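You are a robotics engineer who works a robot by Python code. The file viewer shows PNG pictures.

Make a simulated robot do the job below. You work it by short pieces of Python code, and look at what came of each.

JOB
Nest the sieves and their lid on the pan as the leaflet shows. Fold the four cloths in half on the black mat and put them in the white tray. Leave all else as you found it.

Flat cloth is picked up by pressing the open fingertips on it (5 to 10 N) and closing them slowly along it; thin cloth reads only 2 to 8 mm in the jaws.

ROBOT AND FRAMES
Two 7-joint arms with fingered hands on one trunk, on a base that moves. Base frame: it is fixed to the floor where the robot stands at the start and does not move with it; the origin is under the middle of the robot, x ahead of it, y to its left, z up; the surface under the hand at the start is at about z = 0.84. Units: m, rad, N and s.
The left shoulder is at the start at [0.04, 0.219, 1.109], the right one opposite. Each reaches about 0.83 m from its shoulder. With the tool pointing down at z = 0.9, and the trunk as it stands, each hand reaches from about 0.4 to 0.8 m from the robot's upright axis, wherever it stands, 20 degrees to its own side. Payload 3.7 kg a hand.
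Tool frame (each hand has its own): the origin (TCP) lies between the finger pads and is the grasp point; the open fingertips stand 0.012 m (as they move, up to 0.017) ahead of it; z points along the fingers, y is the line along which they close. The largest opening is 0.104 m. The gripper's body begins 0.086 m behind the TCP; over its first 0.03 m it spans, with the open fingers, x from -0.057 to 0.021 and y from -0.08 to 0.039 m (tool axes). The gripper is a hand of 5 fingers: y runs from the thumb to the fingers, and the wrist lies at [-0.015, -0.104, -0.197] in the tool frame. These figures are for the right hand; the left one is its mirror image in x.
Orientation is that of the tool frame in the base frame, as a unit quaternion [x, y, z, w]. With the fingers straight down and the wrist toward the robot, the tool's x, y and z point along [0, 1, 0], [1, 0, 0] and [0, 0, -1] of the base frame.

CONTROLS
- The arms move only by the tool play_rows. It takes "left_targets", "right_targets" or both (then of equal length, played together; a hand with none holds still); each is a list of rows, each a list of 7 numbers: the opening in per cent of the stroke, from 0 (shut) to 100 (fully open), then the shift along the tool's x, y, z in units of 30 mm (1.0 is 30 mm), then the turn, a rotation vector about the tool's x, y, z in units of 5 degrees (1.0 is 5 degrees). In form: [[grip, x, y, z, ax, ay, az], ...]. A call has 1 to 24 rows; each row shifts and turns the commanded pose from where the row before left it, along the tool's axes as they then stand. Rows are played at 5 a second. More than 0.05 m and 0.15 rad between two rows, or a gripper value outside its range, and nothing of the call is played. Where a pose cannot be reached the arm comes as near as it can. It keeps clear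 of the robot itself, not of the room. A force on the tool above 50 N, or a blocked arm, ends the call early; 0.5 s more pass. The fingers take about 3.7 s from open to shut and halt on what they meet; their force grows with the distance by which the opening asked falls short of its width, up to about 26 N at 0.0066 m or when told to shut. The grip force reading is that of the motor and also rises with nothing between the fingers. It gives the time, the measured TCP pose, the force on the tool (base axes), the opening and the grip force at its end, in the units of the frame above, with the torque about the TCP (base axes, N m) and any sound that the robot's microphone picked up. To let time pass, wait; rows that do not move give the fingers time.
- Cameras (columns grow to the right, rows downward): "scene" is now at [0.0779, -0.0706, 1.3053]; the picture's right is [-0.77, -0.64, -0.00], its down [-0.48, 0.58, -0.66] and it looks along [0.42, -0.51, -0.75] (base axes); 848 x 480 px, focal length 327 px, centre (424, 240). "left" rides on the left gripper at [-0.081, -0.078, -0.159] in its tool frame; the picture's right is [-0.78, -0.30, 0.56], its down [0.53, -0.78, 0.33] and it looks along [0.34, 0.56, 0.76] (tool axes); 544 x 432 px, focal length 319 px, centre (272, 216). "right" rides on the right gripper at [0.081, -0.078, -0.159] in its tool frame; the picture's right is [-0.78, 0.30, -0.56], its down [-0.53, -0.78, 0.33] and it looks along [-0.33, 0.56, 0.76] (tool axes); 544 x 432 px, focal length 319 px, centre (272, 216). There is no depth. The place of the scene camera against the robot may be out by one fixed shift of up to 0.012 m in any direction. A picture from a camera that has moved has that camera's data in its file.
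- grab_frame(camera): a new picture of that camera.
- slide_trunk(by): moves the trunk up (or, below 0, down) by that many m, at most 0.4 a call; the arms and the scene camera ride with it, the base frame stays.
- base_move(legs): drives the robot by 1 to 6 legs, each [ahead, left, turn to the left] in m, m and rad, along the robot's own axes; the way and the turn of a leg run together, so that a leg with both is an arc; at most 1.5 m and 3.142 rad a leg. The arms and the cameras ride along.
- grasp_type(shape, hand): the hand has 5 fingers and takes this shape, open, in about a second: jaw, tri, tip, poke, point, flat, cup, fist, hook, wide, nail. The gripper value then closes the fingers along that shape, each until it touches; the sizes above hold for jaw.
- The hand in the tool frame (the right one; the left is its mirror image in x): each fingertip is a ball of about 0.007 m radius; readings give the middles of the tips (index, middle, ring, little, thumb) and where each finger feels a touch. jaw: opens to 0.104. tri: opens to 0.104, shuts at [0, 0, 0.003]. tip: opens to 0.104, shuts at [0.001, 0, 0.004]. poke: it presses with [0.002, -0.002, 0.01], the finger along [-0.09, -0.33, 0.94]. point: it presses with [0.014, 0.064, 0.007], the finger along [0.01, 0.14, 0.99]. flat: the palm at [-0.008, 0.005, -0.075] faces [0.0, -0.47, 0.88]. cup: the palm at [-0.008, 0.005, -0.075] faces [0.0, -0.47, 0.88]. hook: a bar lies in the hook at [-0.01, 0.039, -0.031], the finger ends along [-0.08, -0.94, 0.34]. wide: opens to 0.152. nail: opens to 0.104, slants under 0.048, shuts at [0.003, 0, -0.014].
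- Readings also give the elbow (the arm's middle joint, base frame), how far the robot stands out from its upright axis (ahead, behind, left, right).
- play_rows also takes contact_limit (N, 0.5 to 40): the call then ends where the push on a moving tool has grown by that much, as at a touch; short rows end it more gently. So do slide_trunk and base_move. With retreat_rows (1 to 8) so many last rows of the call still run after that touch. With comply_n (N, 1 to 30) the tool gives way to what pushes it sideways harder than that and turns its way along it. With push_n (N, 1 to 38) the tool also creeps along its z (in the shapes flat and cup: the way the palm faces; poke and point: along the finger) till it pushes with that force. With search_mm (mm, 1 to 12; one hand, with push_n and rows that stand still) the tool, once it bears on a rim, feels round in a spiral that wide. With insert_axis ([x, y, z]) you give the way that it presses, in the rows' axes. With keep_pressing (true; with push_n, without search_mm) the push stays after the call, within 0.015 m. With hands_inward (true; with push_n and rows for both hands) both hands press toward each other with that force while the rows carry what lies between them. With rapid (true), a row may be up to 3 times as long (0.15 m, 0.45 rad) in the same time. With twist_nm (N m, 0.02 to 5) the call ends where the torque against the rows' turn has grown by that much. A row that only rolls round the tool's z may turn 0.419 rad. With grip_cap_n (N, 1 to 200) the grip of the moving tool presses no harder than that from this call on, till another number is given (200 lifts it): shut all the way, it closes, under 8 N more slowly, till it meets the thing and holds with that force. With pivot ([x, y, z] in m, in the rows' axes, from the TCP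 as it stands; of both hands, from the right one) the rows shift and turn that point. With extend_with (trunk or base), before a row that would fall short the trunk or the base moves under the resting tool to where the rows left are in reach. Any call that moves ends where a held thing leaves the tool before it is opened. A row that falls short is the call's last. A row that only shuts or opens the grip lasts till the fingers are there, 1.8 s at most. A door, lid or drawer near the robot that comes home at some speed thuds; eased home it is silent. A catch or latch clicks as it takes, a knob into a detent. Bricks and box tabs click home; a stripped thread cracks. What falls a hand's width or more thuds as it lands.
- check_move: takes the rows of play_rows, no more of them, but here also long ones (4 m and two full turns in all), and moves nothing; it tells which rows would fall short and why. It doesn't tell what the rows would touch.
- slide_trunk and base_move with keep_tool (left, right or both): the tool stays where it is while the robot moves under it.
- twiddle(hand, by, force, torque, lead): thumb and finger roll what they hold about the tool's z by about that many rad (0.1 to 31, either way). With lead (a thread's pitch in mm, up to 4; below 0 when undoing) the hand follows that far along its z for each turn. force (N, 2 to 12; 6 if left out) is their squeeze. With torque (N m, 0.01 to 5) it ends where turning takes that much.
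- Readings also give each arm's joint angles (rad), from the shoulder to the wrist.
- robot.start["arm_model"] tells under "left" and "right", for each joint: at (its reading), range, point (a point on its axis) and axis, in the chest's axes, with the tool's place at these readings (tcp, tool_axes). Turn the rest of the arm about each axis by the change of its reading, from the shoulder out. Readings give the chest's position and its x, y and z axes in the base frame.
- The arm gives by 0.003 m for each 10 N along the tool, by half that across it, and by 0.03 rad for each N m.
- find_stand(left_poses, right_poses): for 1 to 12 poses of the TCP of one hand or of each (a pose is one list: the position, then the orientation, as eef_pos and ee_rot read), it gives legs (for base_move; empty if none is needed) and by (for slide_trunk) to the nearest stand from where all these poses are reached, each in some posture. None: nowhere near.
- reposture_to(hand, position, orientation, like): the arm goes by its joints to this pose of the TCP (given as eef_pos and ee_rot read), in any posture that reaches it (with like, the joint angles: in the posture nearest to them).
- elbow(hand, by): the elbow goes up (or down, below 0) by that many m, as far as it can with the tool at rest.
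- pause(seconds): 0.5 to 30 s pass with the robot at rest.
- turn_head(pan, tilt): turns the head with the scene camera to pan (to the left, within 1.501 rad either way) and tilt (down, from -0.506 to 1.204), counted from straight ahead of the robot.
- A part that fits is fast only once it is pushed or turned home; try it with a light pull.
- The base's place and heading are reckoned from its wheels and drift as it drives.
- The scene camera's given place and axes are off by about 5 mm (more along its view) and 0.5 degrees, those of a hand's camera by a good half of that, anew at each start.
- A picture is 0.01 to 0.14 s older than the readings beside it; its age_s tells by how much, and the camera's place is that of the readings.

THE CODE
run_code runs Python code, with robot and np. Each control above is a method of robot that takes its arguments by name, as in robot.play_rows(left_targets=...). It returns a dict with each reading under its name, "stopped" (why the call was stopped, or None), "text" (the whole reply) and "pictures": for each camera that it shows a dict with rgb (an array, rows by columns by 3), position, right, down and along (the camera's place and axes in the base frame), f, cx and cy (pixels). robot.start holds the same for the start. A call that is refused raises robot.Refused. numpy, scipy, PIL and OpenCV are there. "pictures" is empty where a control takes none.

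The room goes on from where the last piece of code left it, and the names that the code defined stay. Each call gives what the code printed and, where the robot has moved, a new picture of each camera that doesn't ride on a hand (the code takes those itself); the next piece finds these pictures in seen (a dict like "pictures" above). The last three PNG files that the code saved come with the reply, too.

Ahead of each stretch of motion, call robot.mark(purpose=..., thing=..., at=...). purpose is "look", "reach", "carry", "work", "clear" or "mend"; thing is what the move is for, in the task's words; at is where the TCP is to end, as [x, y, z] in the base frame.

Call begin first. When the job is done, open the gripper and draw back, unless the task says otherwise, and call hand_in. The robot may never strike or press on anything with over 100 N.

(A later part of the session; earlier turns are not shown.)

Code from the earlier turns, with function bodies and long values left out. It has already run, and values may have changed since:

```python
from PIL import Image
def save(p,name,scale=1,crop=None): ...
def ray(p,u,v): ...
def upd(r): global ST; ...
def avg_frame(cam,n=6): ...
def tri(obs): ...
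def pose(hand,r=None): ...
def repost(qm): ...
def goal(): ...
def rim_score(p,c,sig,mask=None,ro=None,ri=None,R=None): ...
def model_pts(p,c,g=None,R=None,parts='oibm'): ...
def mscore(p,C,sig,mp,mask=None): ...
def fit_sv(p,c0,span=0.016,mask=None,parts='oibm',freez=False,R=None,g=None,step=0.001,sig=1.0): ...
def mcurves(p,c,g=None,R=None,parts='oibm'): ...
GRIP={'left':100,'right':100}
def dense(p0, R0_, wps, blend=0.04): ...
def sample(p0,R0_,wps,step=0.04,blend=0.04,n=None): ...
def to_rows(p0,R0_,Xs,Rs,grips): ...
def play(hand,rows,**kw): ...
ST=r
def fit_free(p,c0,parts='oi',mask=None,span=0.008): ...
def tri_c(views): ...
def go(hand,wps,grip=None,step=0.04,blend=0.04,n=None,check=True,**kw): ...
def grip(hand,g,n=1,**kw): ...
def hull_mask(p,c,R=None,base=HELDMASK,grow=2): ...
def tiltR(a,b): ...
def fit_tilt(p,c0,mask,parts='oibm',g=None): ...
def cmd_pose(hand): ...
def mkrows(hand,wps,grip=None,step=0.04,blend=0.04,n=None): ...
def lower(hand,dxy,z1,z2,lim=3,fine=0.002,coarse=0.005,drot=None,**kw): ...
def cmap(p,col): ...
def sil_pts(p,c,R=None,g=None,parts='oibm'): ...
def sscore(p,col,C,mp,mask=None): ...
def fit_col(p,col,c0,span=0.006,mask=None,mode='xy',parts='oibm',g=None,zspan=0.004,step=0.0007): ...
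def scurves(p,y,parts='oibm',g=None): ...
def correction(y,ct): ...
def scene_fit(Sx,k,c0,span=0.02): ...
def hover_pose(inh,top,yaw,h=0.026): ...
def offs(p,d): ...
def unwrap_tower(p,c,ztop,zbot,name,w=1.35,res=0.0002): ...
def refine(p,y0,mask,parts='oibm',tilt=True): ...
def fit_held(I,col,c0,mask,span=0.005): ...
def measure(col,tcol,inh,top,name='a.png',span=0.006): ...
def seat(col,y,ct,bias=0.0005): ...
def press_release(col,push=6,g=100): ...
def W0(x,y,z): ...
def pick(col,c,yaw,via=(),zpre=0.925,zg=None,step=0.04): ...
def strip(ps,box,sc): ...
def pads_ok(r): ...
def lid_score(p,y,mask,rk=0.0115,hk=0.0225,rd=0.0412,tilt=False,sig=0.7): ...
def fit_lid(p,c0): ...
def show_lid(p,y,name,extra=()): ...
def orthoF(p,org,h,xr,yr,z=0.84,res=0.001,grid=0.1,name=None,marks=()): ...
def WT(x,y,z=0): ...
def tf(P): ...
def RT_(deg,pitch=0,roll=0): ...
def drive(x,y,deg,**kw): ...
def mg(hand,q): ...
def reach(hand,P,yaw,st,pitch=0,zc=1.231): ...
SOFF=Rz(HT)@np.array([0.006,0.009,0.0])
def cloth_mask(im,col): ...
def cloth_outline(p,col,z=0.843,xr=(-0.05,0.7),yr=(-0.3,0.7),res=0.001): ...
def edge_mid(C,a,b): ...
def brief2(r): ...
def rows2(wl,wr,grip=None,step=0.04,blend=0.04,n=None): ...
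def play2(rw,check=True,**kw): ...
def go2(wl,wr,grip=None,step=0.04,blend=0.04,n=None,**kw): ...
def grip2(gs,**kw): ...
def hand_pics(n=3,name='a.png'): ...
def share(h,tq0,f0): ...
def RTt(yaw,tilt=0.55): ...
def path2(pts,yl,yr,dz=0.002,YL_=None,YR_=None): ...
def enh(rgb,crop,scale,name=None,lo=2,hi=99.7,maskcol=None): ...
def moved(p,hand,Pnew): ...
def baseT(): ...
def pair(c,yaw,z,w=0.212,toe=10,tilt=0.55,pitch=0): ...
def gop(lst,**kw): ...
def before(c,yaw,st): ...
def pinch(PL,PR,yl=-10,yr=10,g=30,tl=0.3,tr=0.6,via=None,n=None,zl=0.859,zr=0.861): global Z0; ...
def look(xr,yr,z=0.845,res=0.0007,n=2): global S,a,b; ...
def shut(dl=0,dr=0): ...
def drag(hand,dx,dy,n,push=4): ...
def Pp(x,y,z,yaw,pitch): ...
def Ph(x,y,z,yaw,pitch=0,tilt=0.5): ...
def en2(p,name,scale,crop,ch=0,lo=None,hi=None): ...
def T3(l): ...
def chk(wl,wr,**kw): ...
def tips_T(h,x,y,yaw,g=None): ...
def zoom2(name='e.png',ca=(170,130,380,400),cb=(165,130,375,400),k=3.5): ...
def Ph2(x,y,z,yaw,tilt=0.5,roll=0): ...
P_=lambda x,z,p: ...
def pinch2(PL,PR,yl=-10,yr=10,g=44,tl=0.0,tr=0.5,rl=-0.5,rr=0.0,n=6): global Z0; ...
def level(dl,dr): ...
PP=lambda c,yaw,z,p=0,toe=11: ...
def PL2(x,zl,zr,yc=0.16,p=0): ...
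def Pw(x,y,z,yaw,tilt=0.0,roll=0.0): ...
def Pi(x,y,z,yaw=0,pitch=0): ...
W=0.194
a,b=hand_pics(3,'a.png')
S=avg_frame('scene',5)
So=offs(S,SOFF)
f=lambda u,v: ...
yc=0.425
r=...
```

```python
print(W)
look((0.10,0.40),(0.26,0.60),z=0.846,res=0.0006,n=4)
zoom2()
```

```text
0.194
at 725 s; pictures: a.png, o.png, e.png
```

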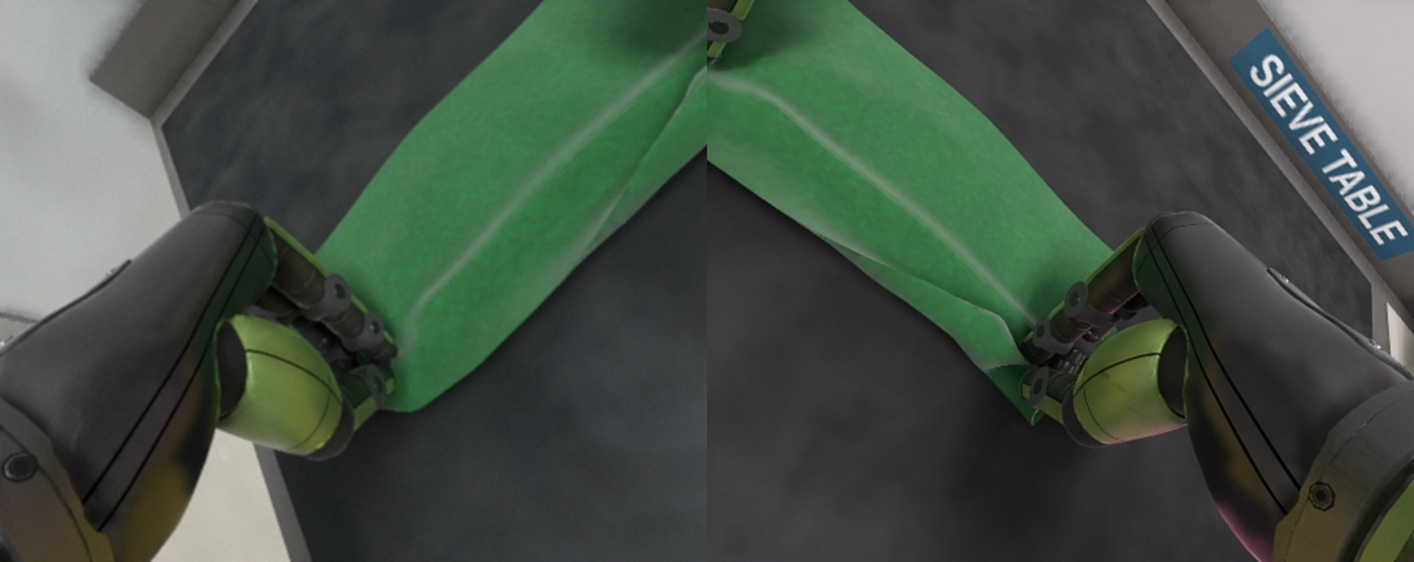

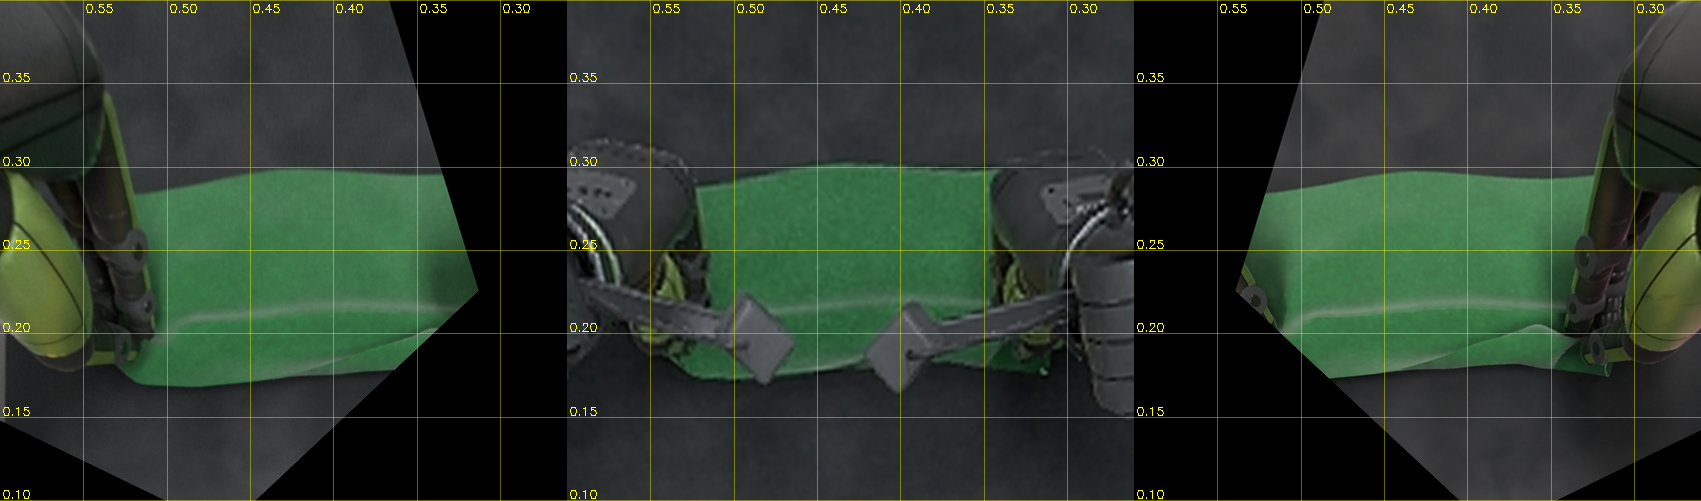

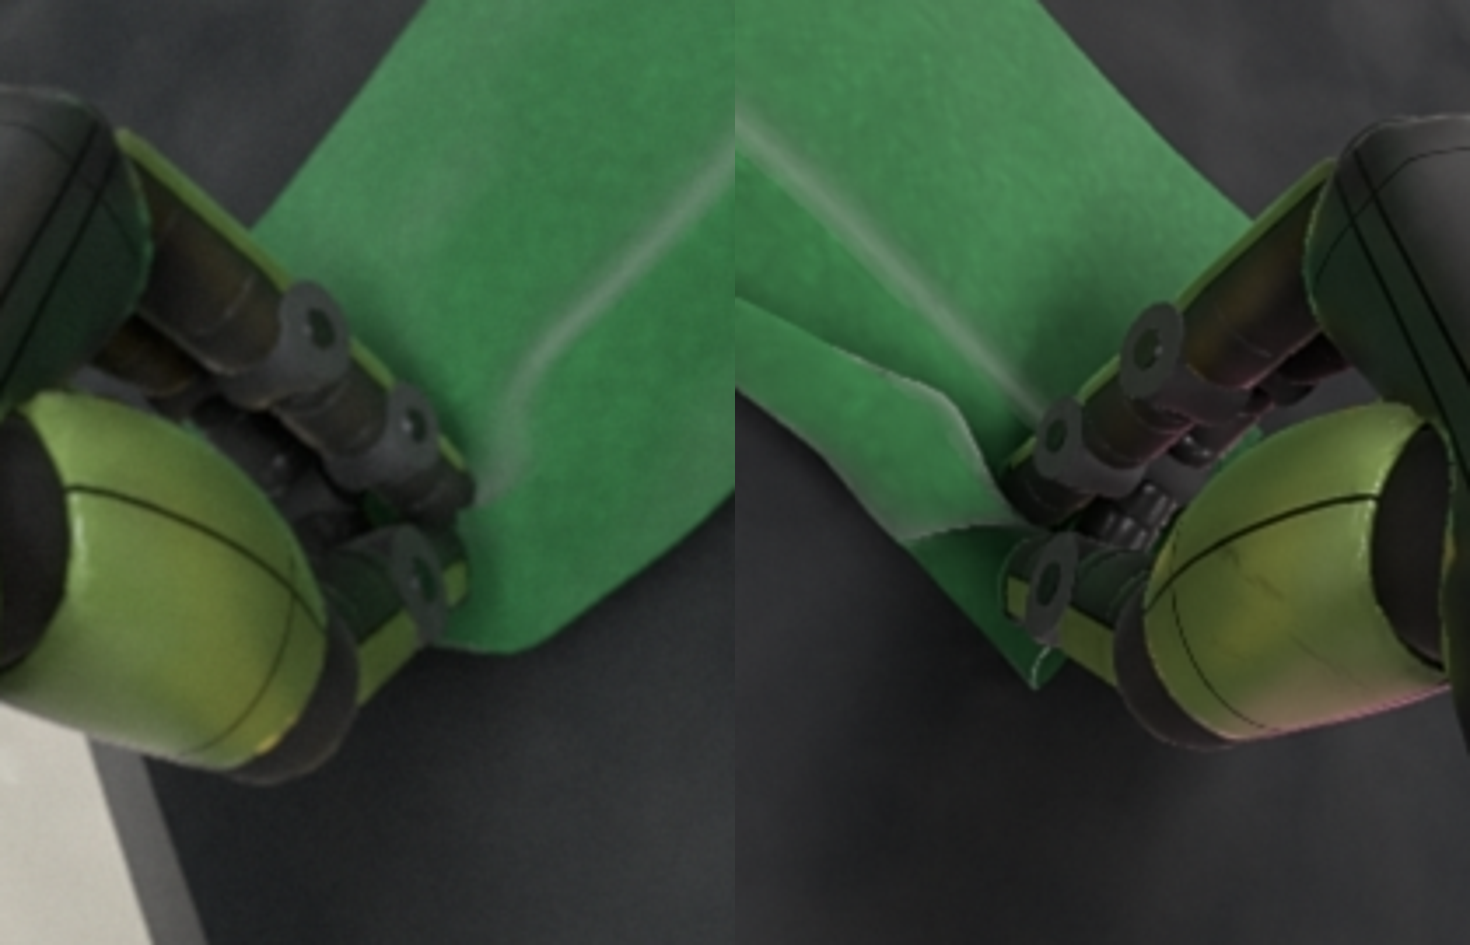

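```python
robot.mark(purpose="work",thing="green cloth",at=list(map(float,pose('left')[0])))
r=grip2([28])
look((0.10,0.40),(0.26,0.60),z=0.846,res=0.0006,n=4)
zoom2()
for h in ('left','right'):
    p,R=pose(h); ft=np.array(ST[h+'_fingertips']); print(h,[tf(p+R@f).round(4) for f in ft[[0,1,4]]])
```

```text
t 725.9 stop None
   left T-pos [0.2    0.5214 0.8614] F [0.8, 0.2, 0.5] open 0.0316 ff 0.1 touch None
   right T-pos [0.2004 0.3282 0.863 ] F [-1.0, 1.1, 0.6] open 0.0307 ff 0.1 touch None
left [array([0.2197, 0.5085, 0.8572]), array([0.2239, 0.5259, 0.8563]), array([0.1771, 0.526 , 0.8589])]
right [array([0.2191, 0.341 , 0.8589]), array([0.2239, 0.3244, 0.8599]), array([0.1781, 0.3239, 0.8601])]
at 726 s; pictures: scene, a.png, o.png, e.png
```

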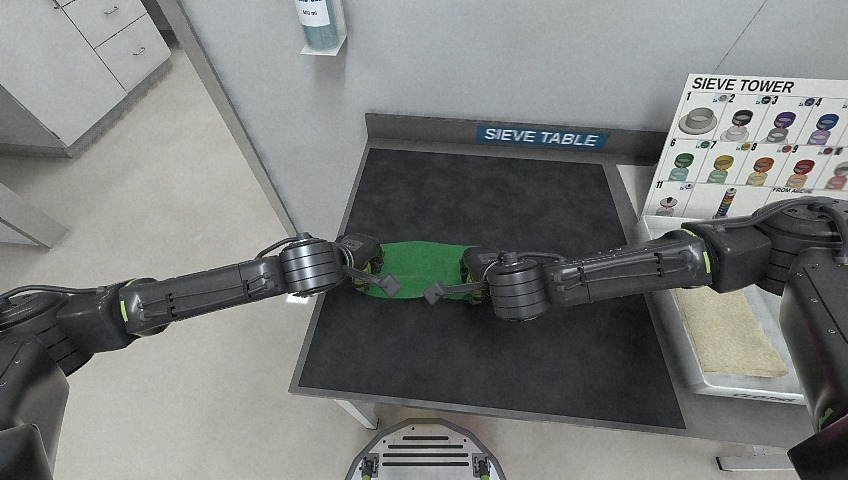

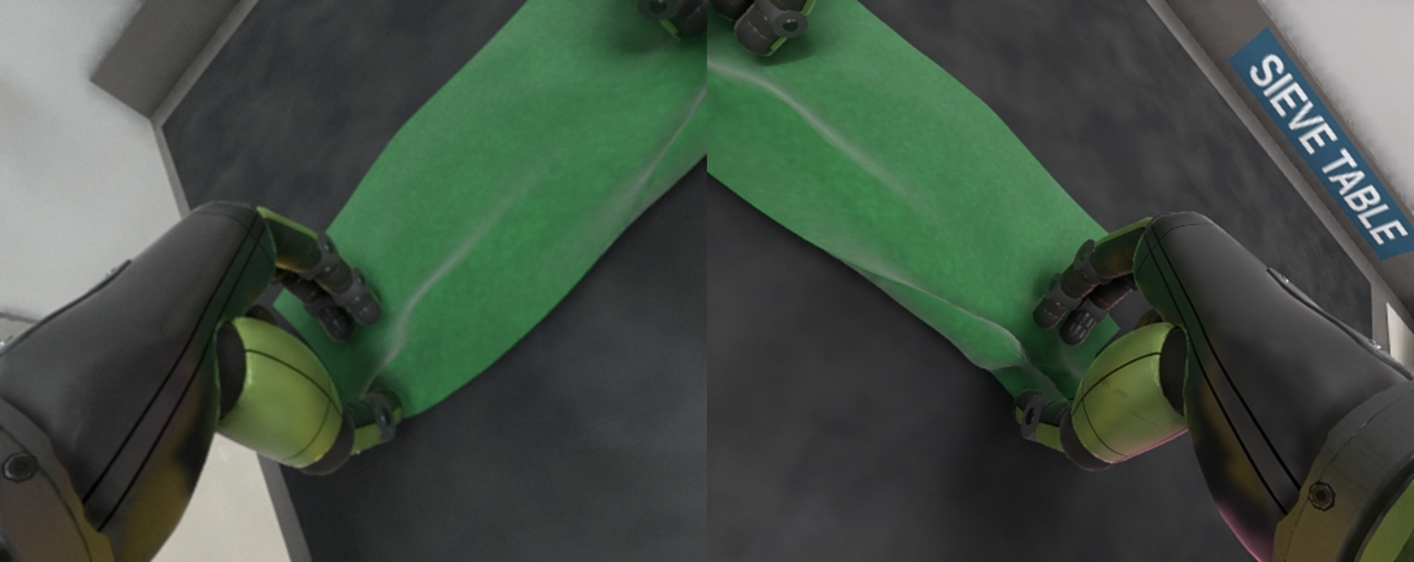

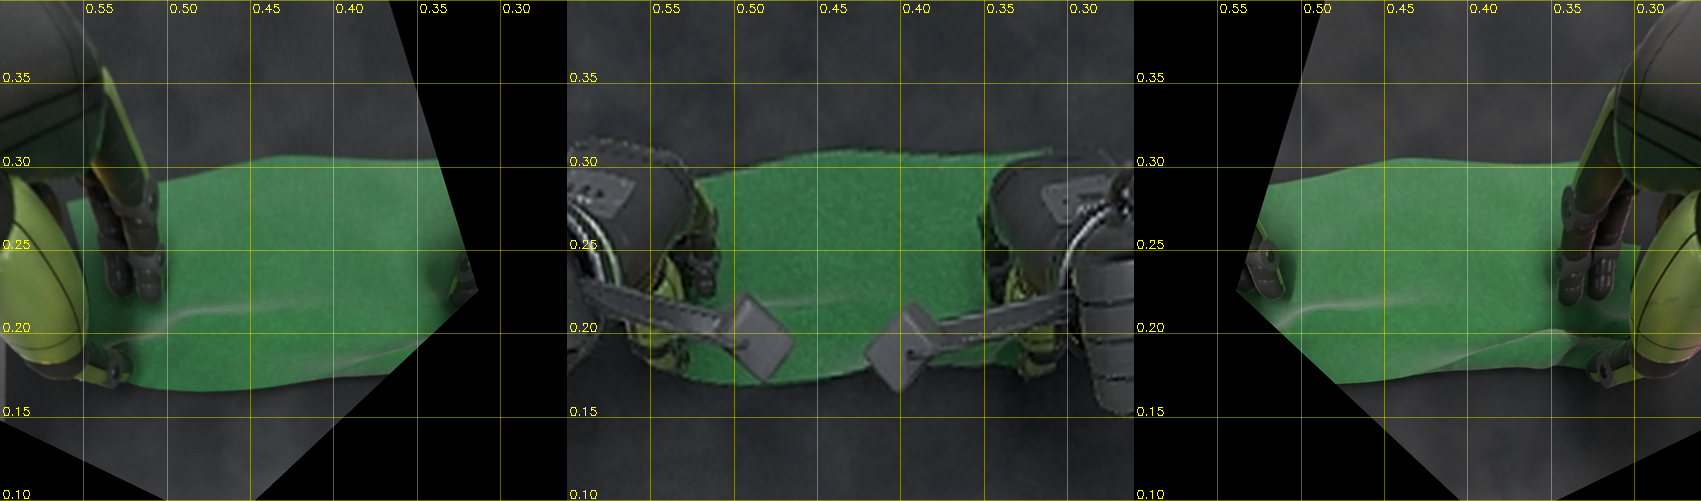

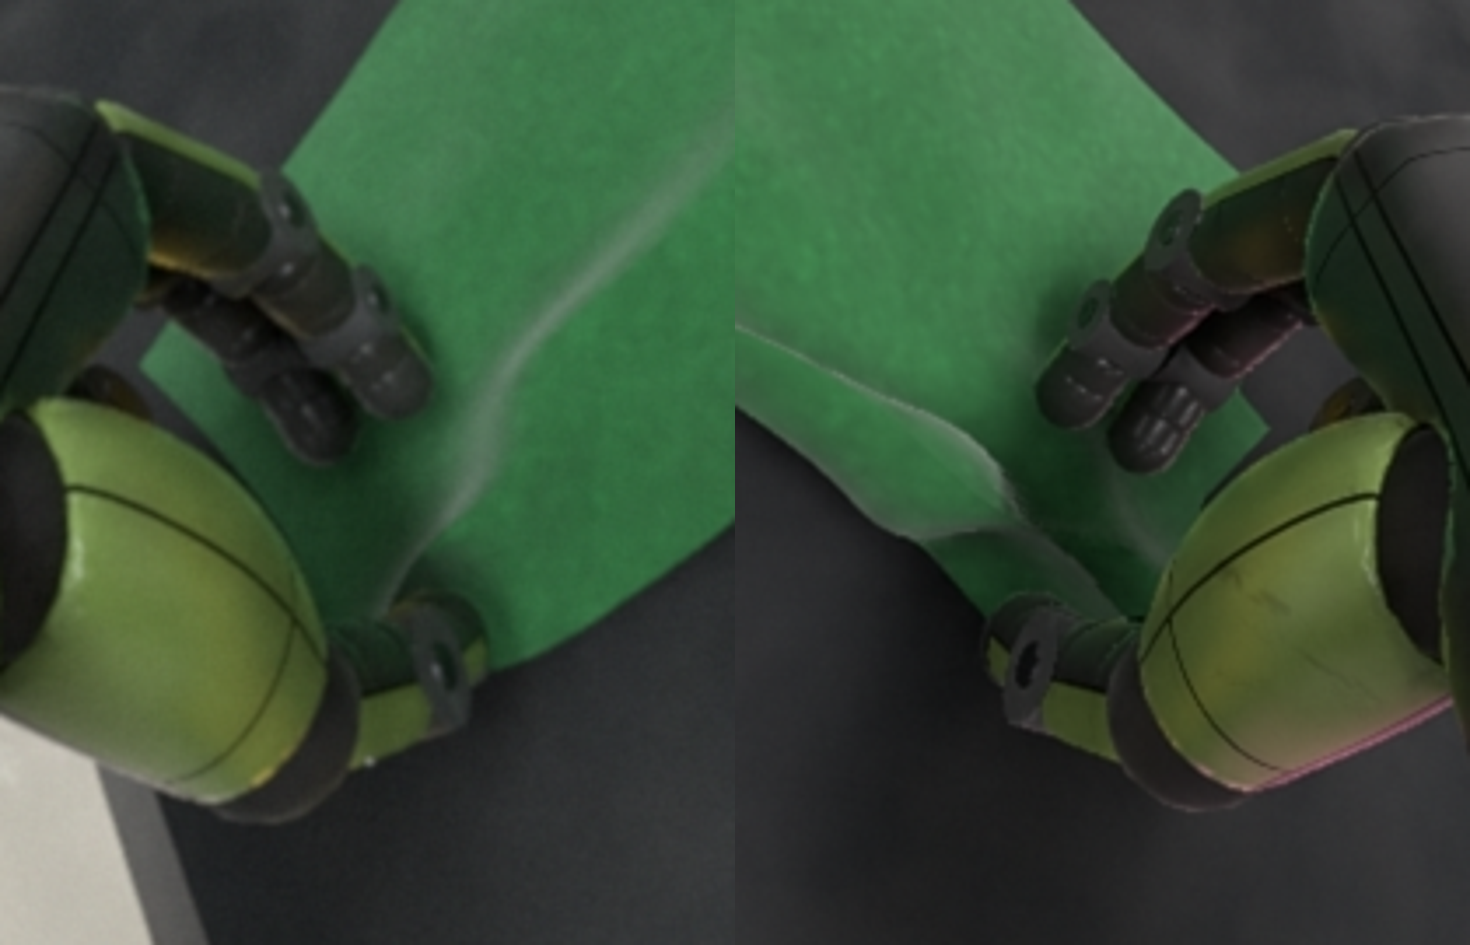

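```python
for p in (a,b,S): print(tf(p['position']).round(3))
def big(p,c,k,g=0.7):
    im=np.array(Image.fromarray(p['rgb']).crop(c).resize((int((c[2]-c[0])*k),int((c[3]-c[1])*k)),Image.BICUBIC)).astype(float)
    im=255*(np.clip(im/170,0,1))**g
    return im.astype(np.uint8)
Image.fromarray(big(b,(100,140,350,380),5)).save('e.png')
Image.fromarray(big(a,(190,140,440,380),5)).save('f.png')
```

```text
[0.109 0.456 1.021]
[0.108 0.394 1.022]
[-0.102  0.38   1.422]
at 726 s; pictures: e.png, f.png
```

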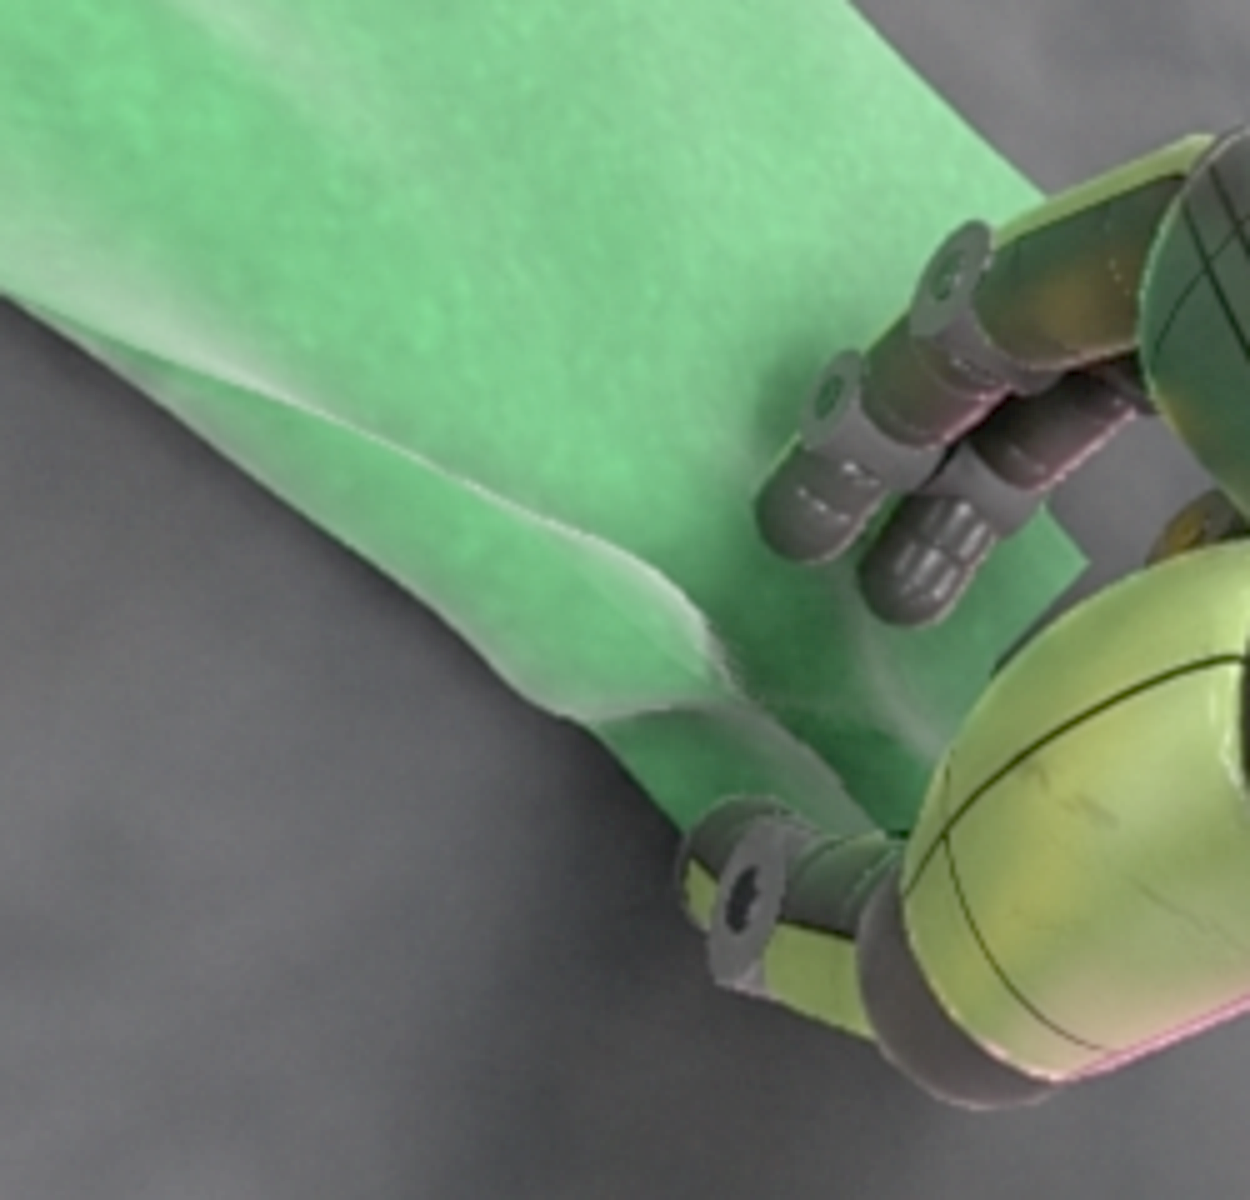

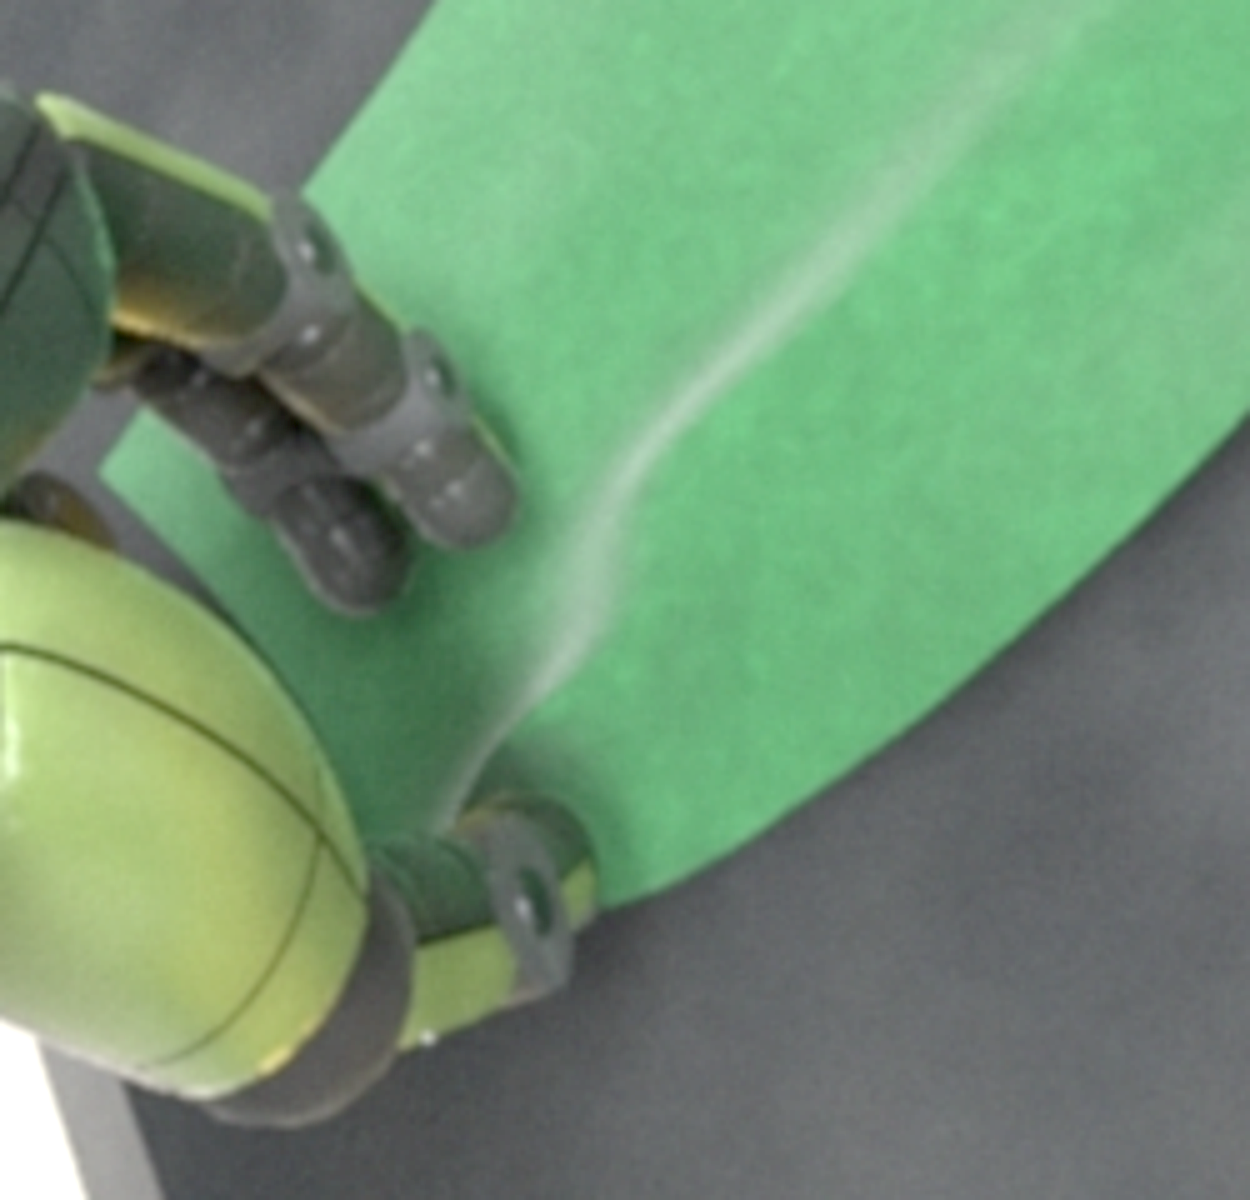

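```python
pl=Ph(0.20,0.575,0.925,-11,0,0.3); pr=Ph(0.215,0.275,0.927,11,0,0.3)
robot.mark(purpose="clear",thing="green cloth",at=list(map(float,pr[0])))
r=go2([Ph(0.2,0.5214,0.895,-11,0,0.3),pl],[Ph(0.2,0.328,0.897,11,0,0.3),pr],grip=40,blend=0.02)
look((0.12,0.36),(0.26,0.60),z=0.846,res=0.0006,n=4)
Image.fromarray(np.hstack([big(a,(230,60,480,340),3.2),big(b,(64,60,314,340),3.2)])).save('e.png')
```

```text
t 727.5 stop None
   left T-pos [0.2003 0.5752 0.925 ] F [0.8, 0.1, 0.6] open 0.0426 ff 0.0 touch None
   right T-pos [0.2149 0.2751 0.9271] F [-1.2, 1.5, 0.1] open 0.042 ff 0.1 touch None
at 728 s; pictures: scene, a.png, o.png, e.png
```

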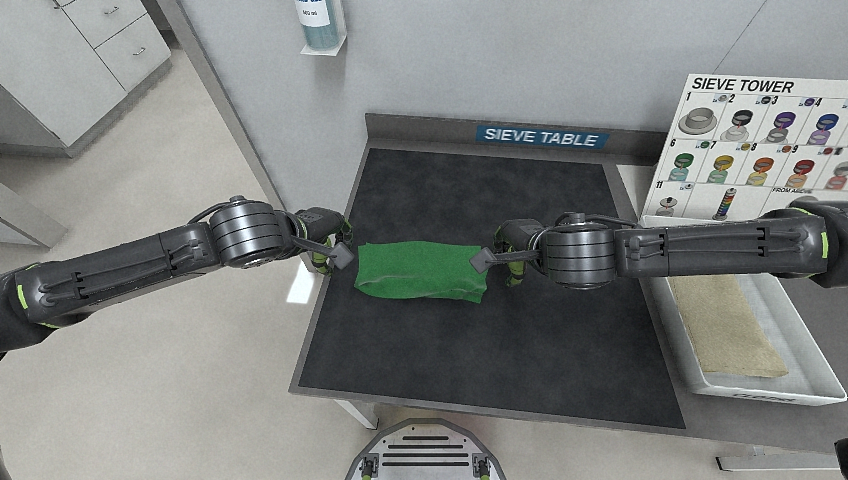

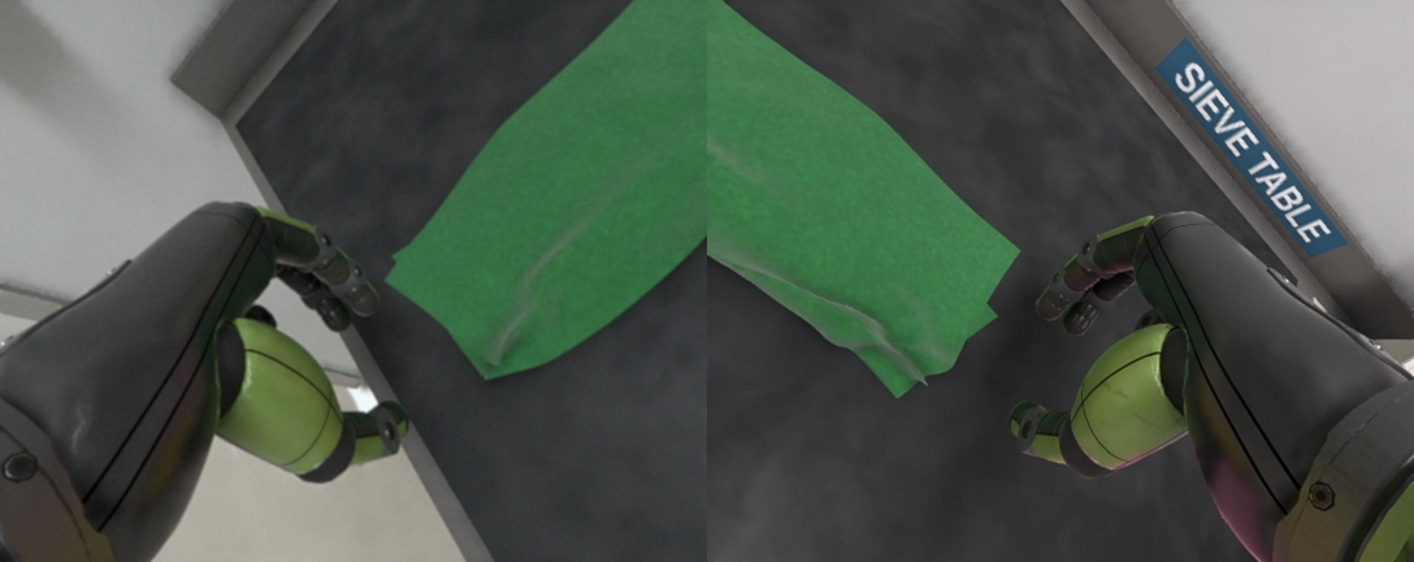

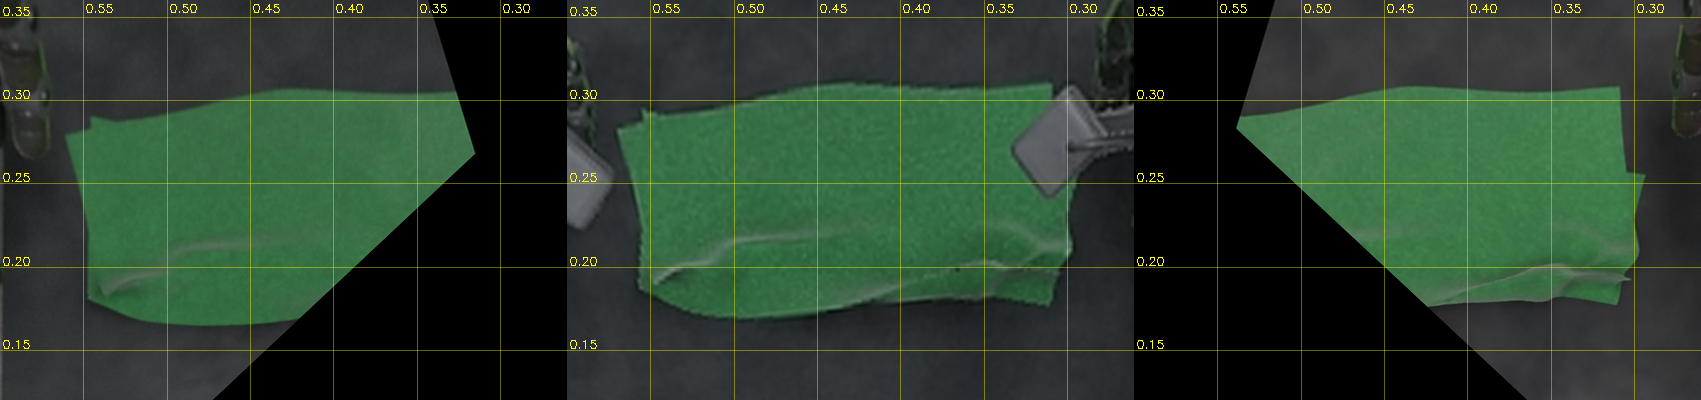

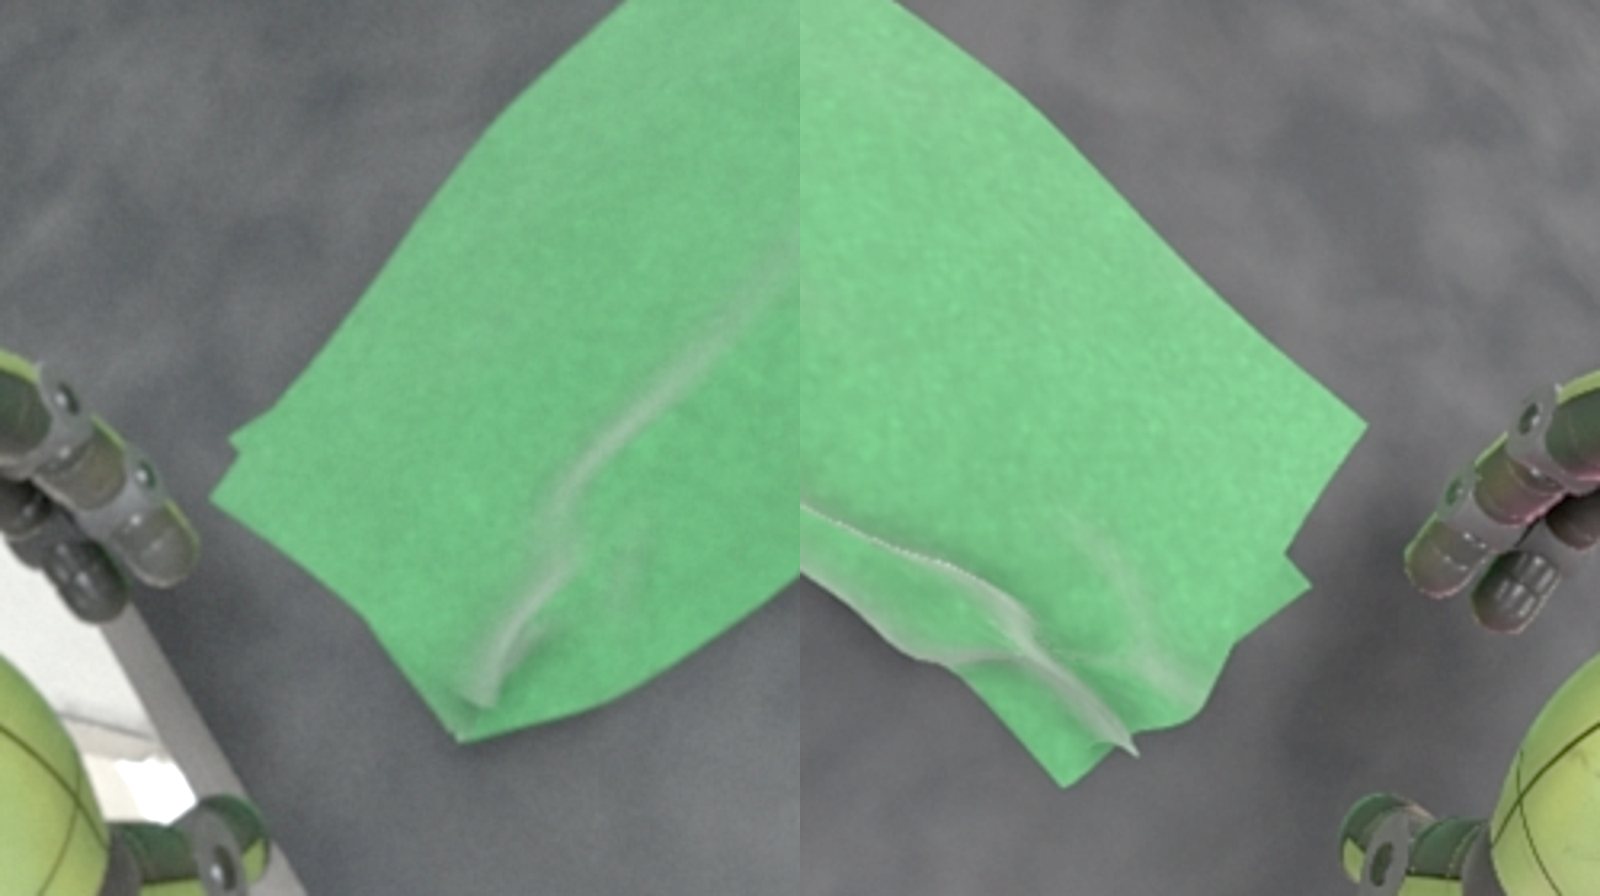

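```python
def onz(p,u,v,z=0.846):
    o,d=ray(p,u,v); return tf(o+d*(z-o[2])/d[2])
for nm,(u,v) in dict(bot=(223.7,243.4),top=(241.2,193.1),notch=(215.6,232.8),cross=(200.6,260.3)).items(): print(nm,onz(b,u,v).round(4))
ft=np.array(ST['right_fingertips']); print(ft.round(4), GRIP)
def tips_at(g):
    f=np.array(ST['right_fingertips']); d=(g-GRIP['right'])*0.00104/2
    return f[0,:2]+[0,d], f[4,:2]-[0,d]
def solve_hand(Tb,Ix):
    Tb=np.array(Tb); Ix=np.array(Ix); v=Ix-Tb; D=np.linalg.norm(v)
    i0,t0=tips_at(GRIP['right']); lat=i0[0]-t0[0]; along=np.sqrt(D*D-lat*lat)
    g=GRIP['right']+(along-(i0[1]-t0[1]))/0.00104
    yaw=np.arctan2(v[1],v[0])-np.arctan2(lat,along)
    i,t=tips_at(g); ey=np.array([np.cos(yaw),np.sin(yaw)]); ex=np.array([-np.sin(yaw),np.cos(yaw)])
    c=Tb-ex*t[0]-ey*t[1]; return c,np.degrees(yaw),g
c,yw,g=solve_hand((0.246,0.2975),(0.298,0.322)); print(c,yw,g)
print(solve_hand((0.285,0.300),(0.296,0.321)))
P=Ph(c[0],c[1],0.868,yw,0,-1.0)
robot.mark(purpose="mend",thing="green cloth",at=list(map(float,P[0])))
r=go('right',[P],grip=round(g))
b=avg_frame('right',4)
def draw_tips(h,p,crop,k,zs=(0.846,)):
    from PIL import ImageDraw
    im=Image.fromarray(big(p,crop,k)); d=ImageDraw.Draw(im); P0,R=pose(h)
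    for f in np.array(ST[h+'_fingertips'])[[0,1,4]]:
        w=P0+R@f
        for z,col in [(w[2],'red')]+[(z,'yellow') for z in zs]:
            q=np.array([w[0],w[1],z])-p['position']; u=p['cx']+p['f']*(q@p['right'])/(q@p['along']); v=p['cy']+p['f']*(q@p['down'])/(q@p['along'])
            x,y=(u-crop[0])*k,(v-crop[1])*k; d.ellipse([x-4,y-4,x+4,y+4],outline=col,width=2)
    return im
draw_tips('right',b,(170,190,350,380),6).save('e.png')
```

```text
bot [0.255  0.2934 0.846 ]
top [0.3078 0.309  0.846 ]
notch [0.2575 0.3046 0.846 ]
cross [0.2296 0.3003 0.846 ]
[[ 0.0086  0.028   0.0039]
 [-0.0075  0.0293  0.0035]
 [-0.0249 -0.0066 -0.0551]
 [-0.0362 -0.0084 -0.0617]
 [ 0.0001 -0.0291  0.003 ]] {'left': 40.0, 'right': 40.0}
[0.27377851 0.30574227] 16.724092000532146 39.760270782891915
(array([0.29378637, 0.30759746]), np.float64(41.34279864719522), np.float64(6.375284592625718))
t 729.0 stop None | pos [0.4892, 0.1124, 0.8678] F [-1.4, 1.5, 0.6] T [-0.23, -0.13, -0.13] open 0.042 ff 0.0
at 729 s; pictures: scene, e.png
```

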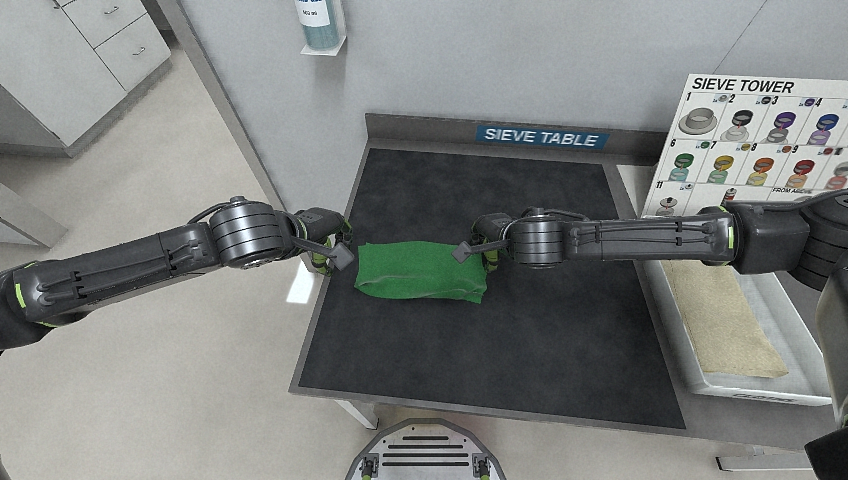

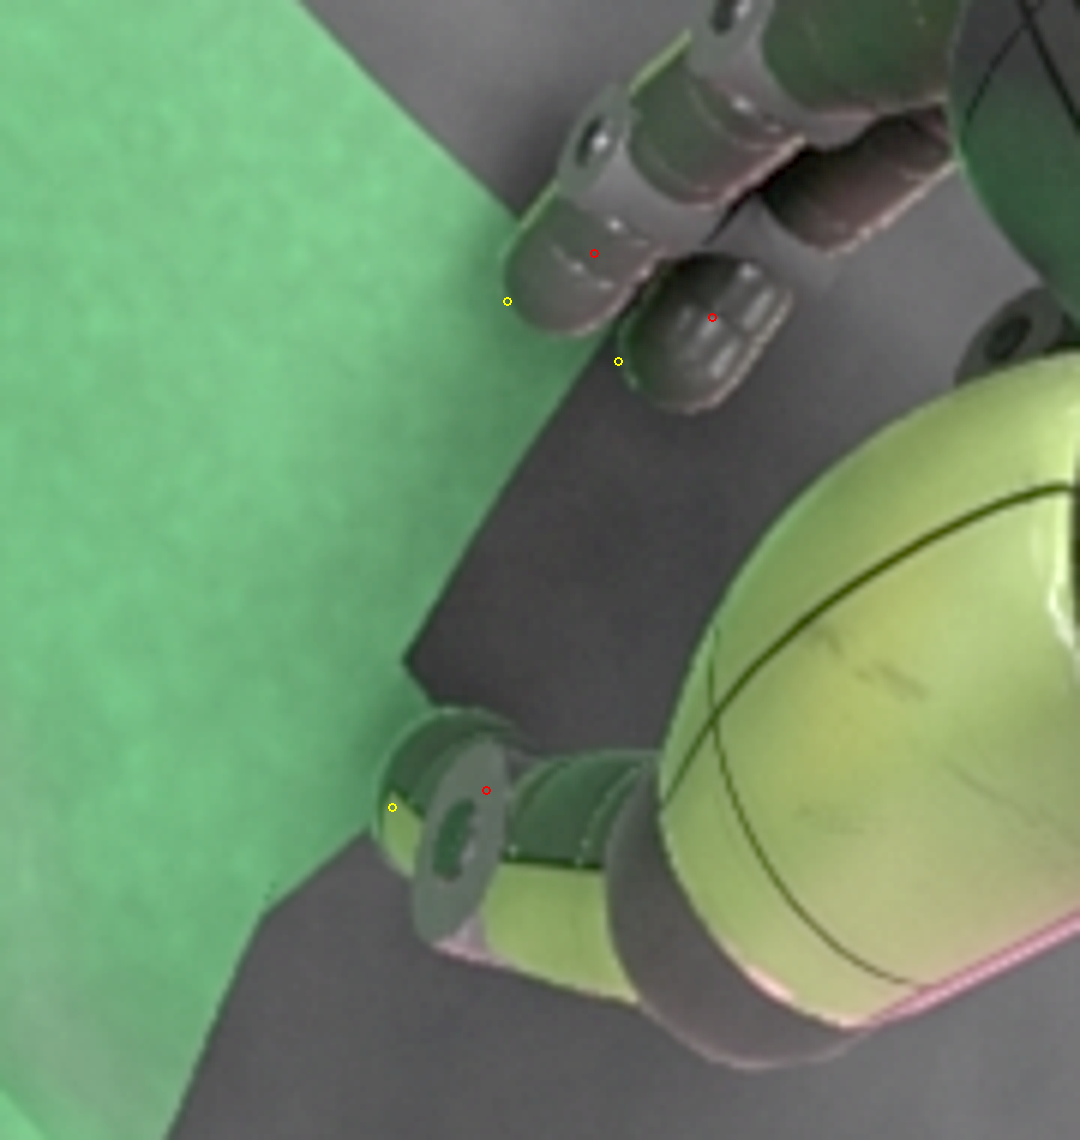

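```python
Z0={h:(np.array(ST[h+'_wrist_torque']),np.array(ST[h+'_contact_force'])) for h in ('left','right')}
c1=c+np.array([0.0025,-0.001])
P=Ph(c1[0],c1[1],0.860,yw,0,-1.0)
robot.mark(purpose="mend",thing="green cloth",at=list(map(float,P[0])))
r=go('right',[P],n=1)
r=upd(robot.play_rows(right_targets=[[40,0,0,0,0,0,0]]*4,push_n=6))
print(r['stopped'],tf(pose('right')[0]).round(4),share('right',*Z0['right']),[ (k,r[k]) for k in r if 'touch' in k and 'right' in k])
b=avg_frame('right',4)
draw_tips('right',b,(130,190,350,400),5).save('e.png')
```

```text
t 729.5 stop None | pos [0.4913, 0.1105, 0.8604] F [-1.1, 1.4, 0.6] T [-0.2, -0.08, -0.11] open 0.042 ff 0.0
None [0.2771 0.3059 0.8581] (np.float64(7.5), array([ 0.0062, -0.0366])) []
at 731 s; pictures: scene, e.png
```

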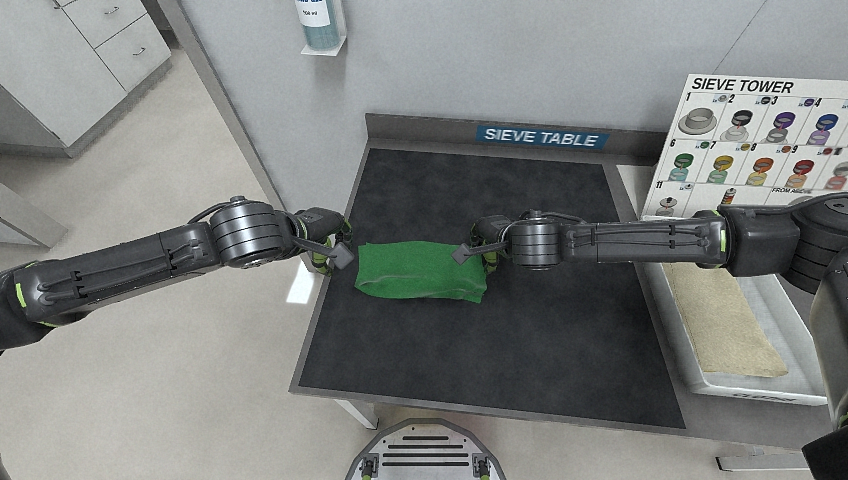

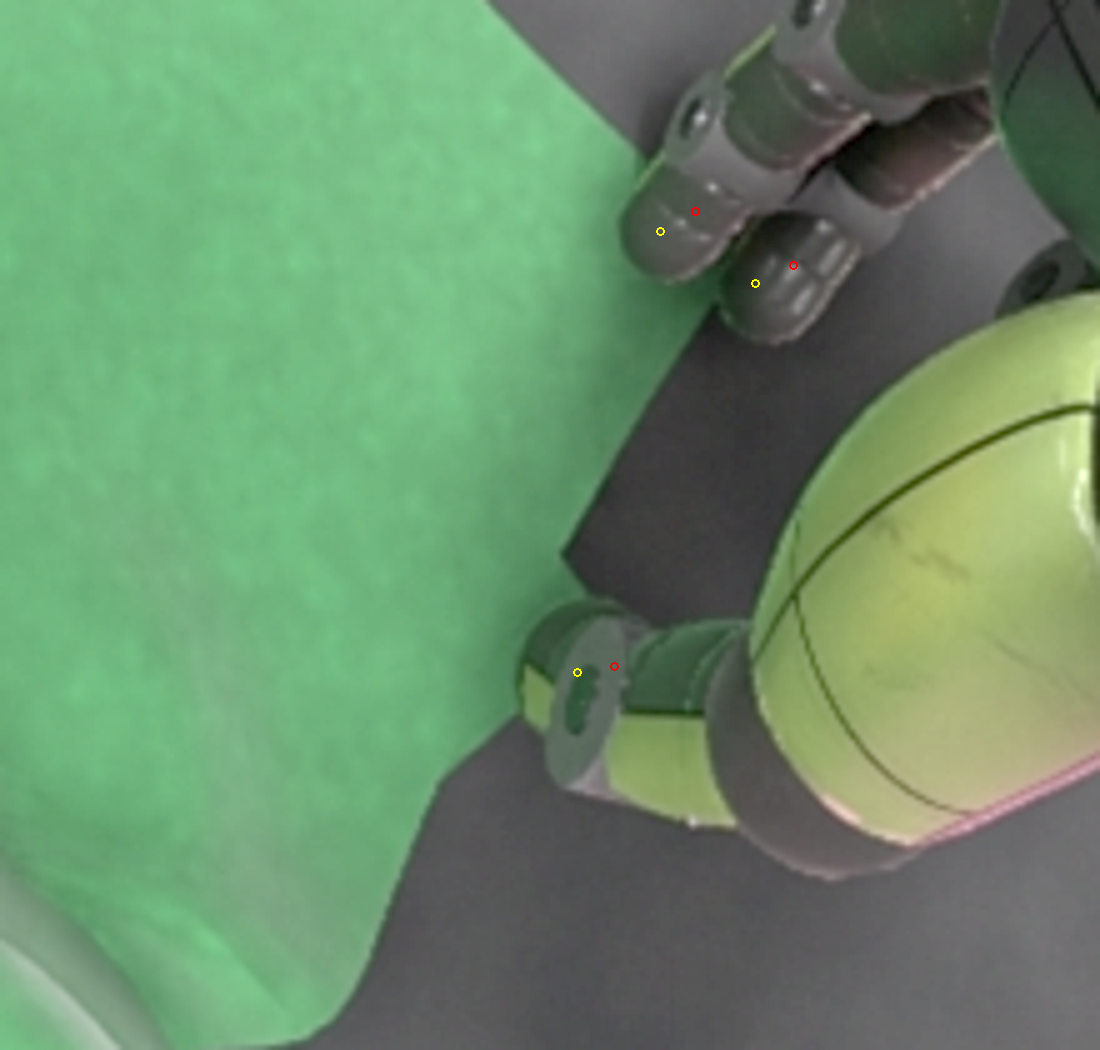

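```python
r=upd(robot.play_rows(right_targets=[[40,0,0,0,1.6/5,-1.5/5,0],[40,0,0,0,0,0,0],[40,0,0,0,0,0,0]],push_n=7))
print(r['stopped'],tf(pose('right')[0]).round(4),share('right',*Z0['right']))
p,R=pose('right'); ft=np.array(ST['right_fingertips']); print([tf(p+R@f).round(4) for f in ft[[0,1,4]]])
print(r['text'][-900:])
```

```text
None [0.2778 0.3063 0.8573] (np.float64(5.0), array([0.0054, 0.006 ]))
[array([0.302 , 0.3219, 0.8536]), array([0.3081, 0.3074, 0.8538]), array([0.2494, 0.2979, 0.8545])]
 0.7489, 1.1271]
right_eef_pos: [0.4925, 0.111, 0.8573]
right_ee_rot: [0.745, 0.667, -0.011, 0.006]
right_contact_force: [-0.7, 1.3, 5.6]
right_mean force: [-1.13, 1.12, 5.66]
right_wrist_torque: [-0.21, -0.17, -0.13]
right_opening: 0.0429
right_finger_force: 0.1
right_shape: tri
right_fingertips: [[0.0082, 0.0276, 0.0033], [-0.0075, 0.0293, 0.0035], [-0.0249, -0.0066, -0.0551], [-0.0362, -0.0084, -0.0617], [0.0002, -0.0296, 0.003]]
right_joint angles: [1.332, 0.672, -1.885, 1.911, 0.527, -1.052, 1.449]
right_elbow: [0.2332, -0.1118, 1.1659]
right joints allow a turn about the tool's z of: [2.094, -0.698]
trunk travel left (down, up): [-0.471, 0.001]
robot x, y, heading: [0.07, 0.3579, -0.292]
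stands out: [0.54, 0.29, 0.54, 0.47]
chest position: [0.0735, 0.357, 1.2334]
chest axes: [[0.9566, -0.2914, -0.0018], [0.2914, 0.9566, -0.0004], [0.0019, -0.0001, 1.0]]
head pan, tilt: [0.0, 0.948]
at 732 s; pictures: scene
```

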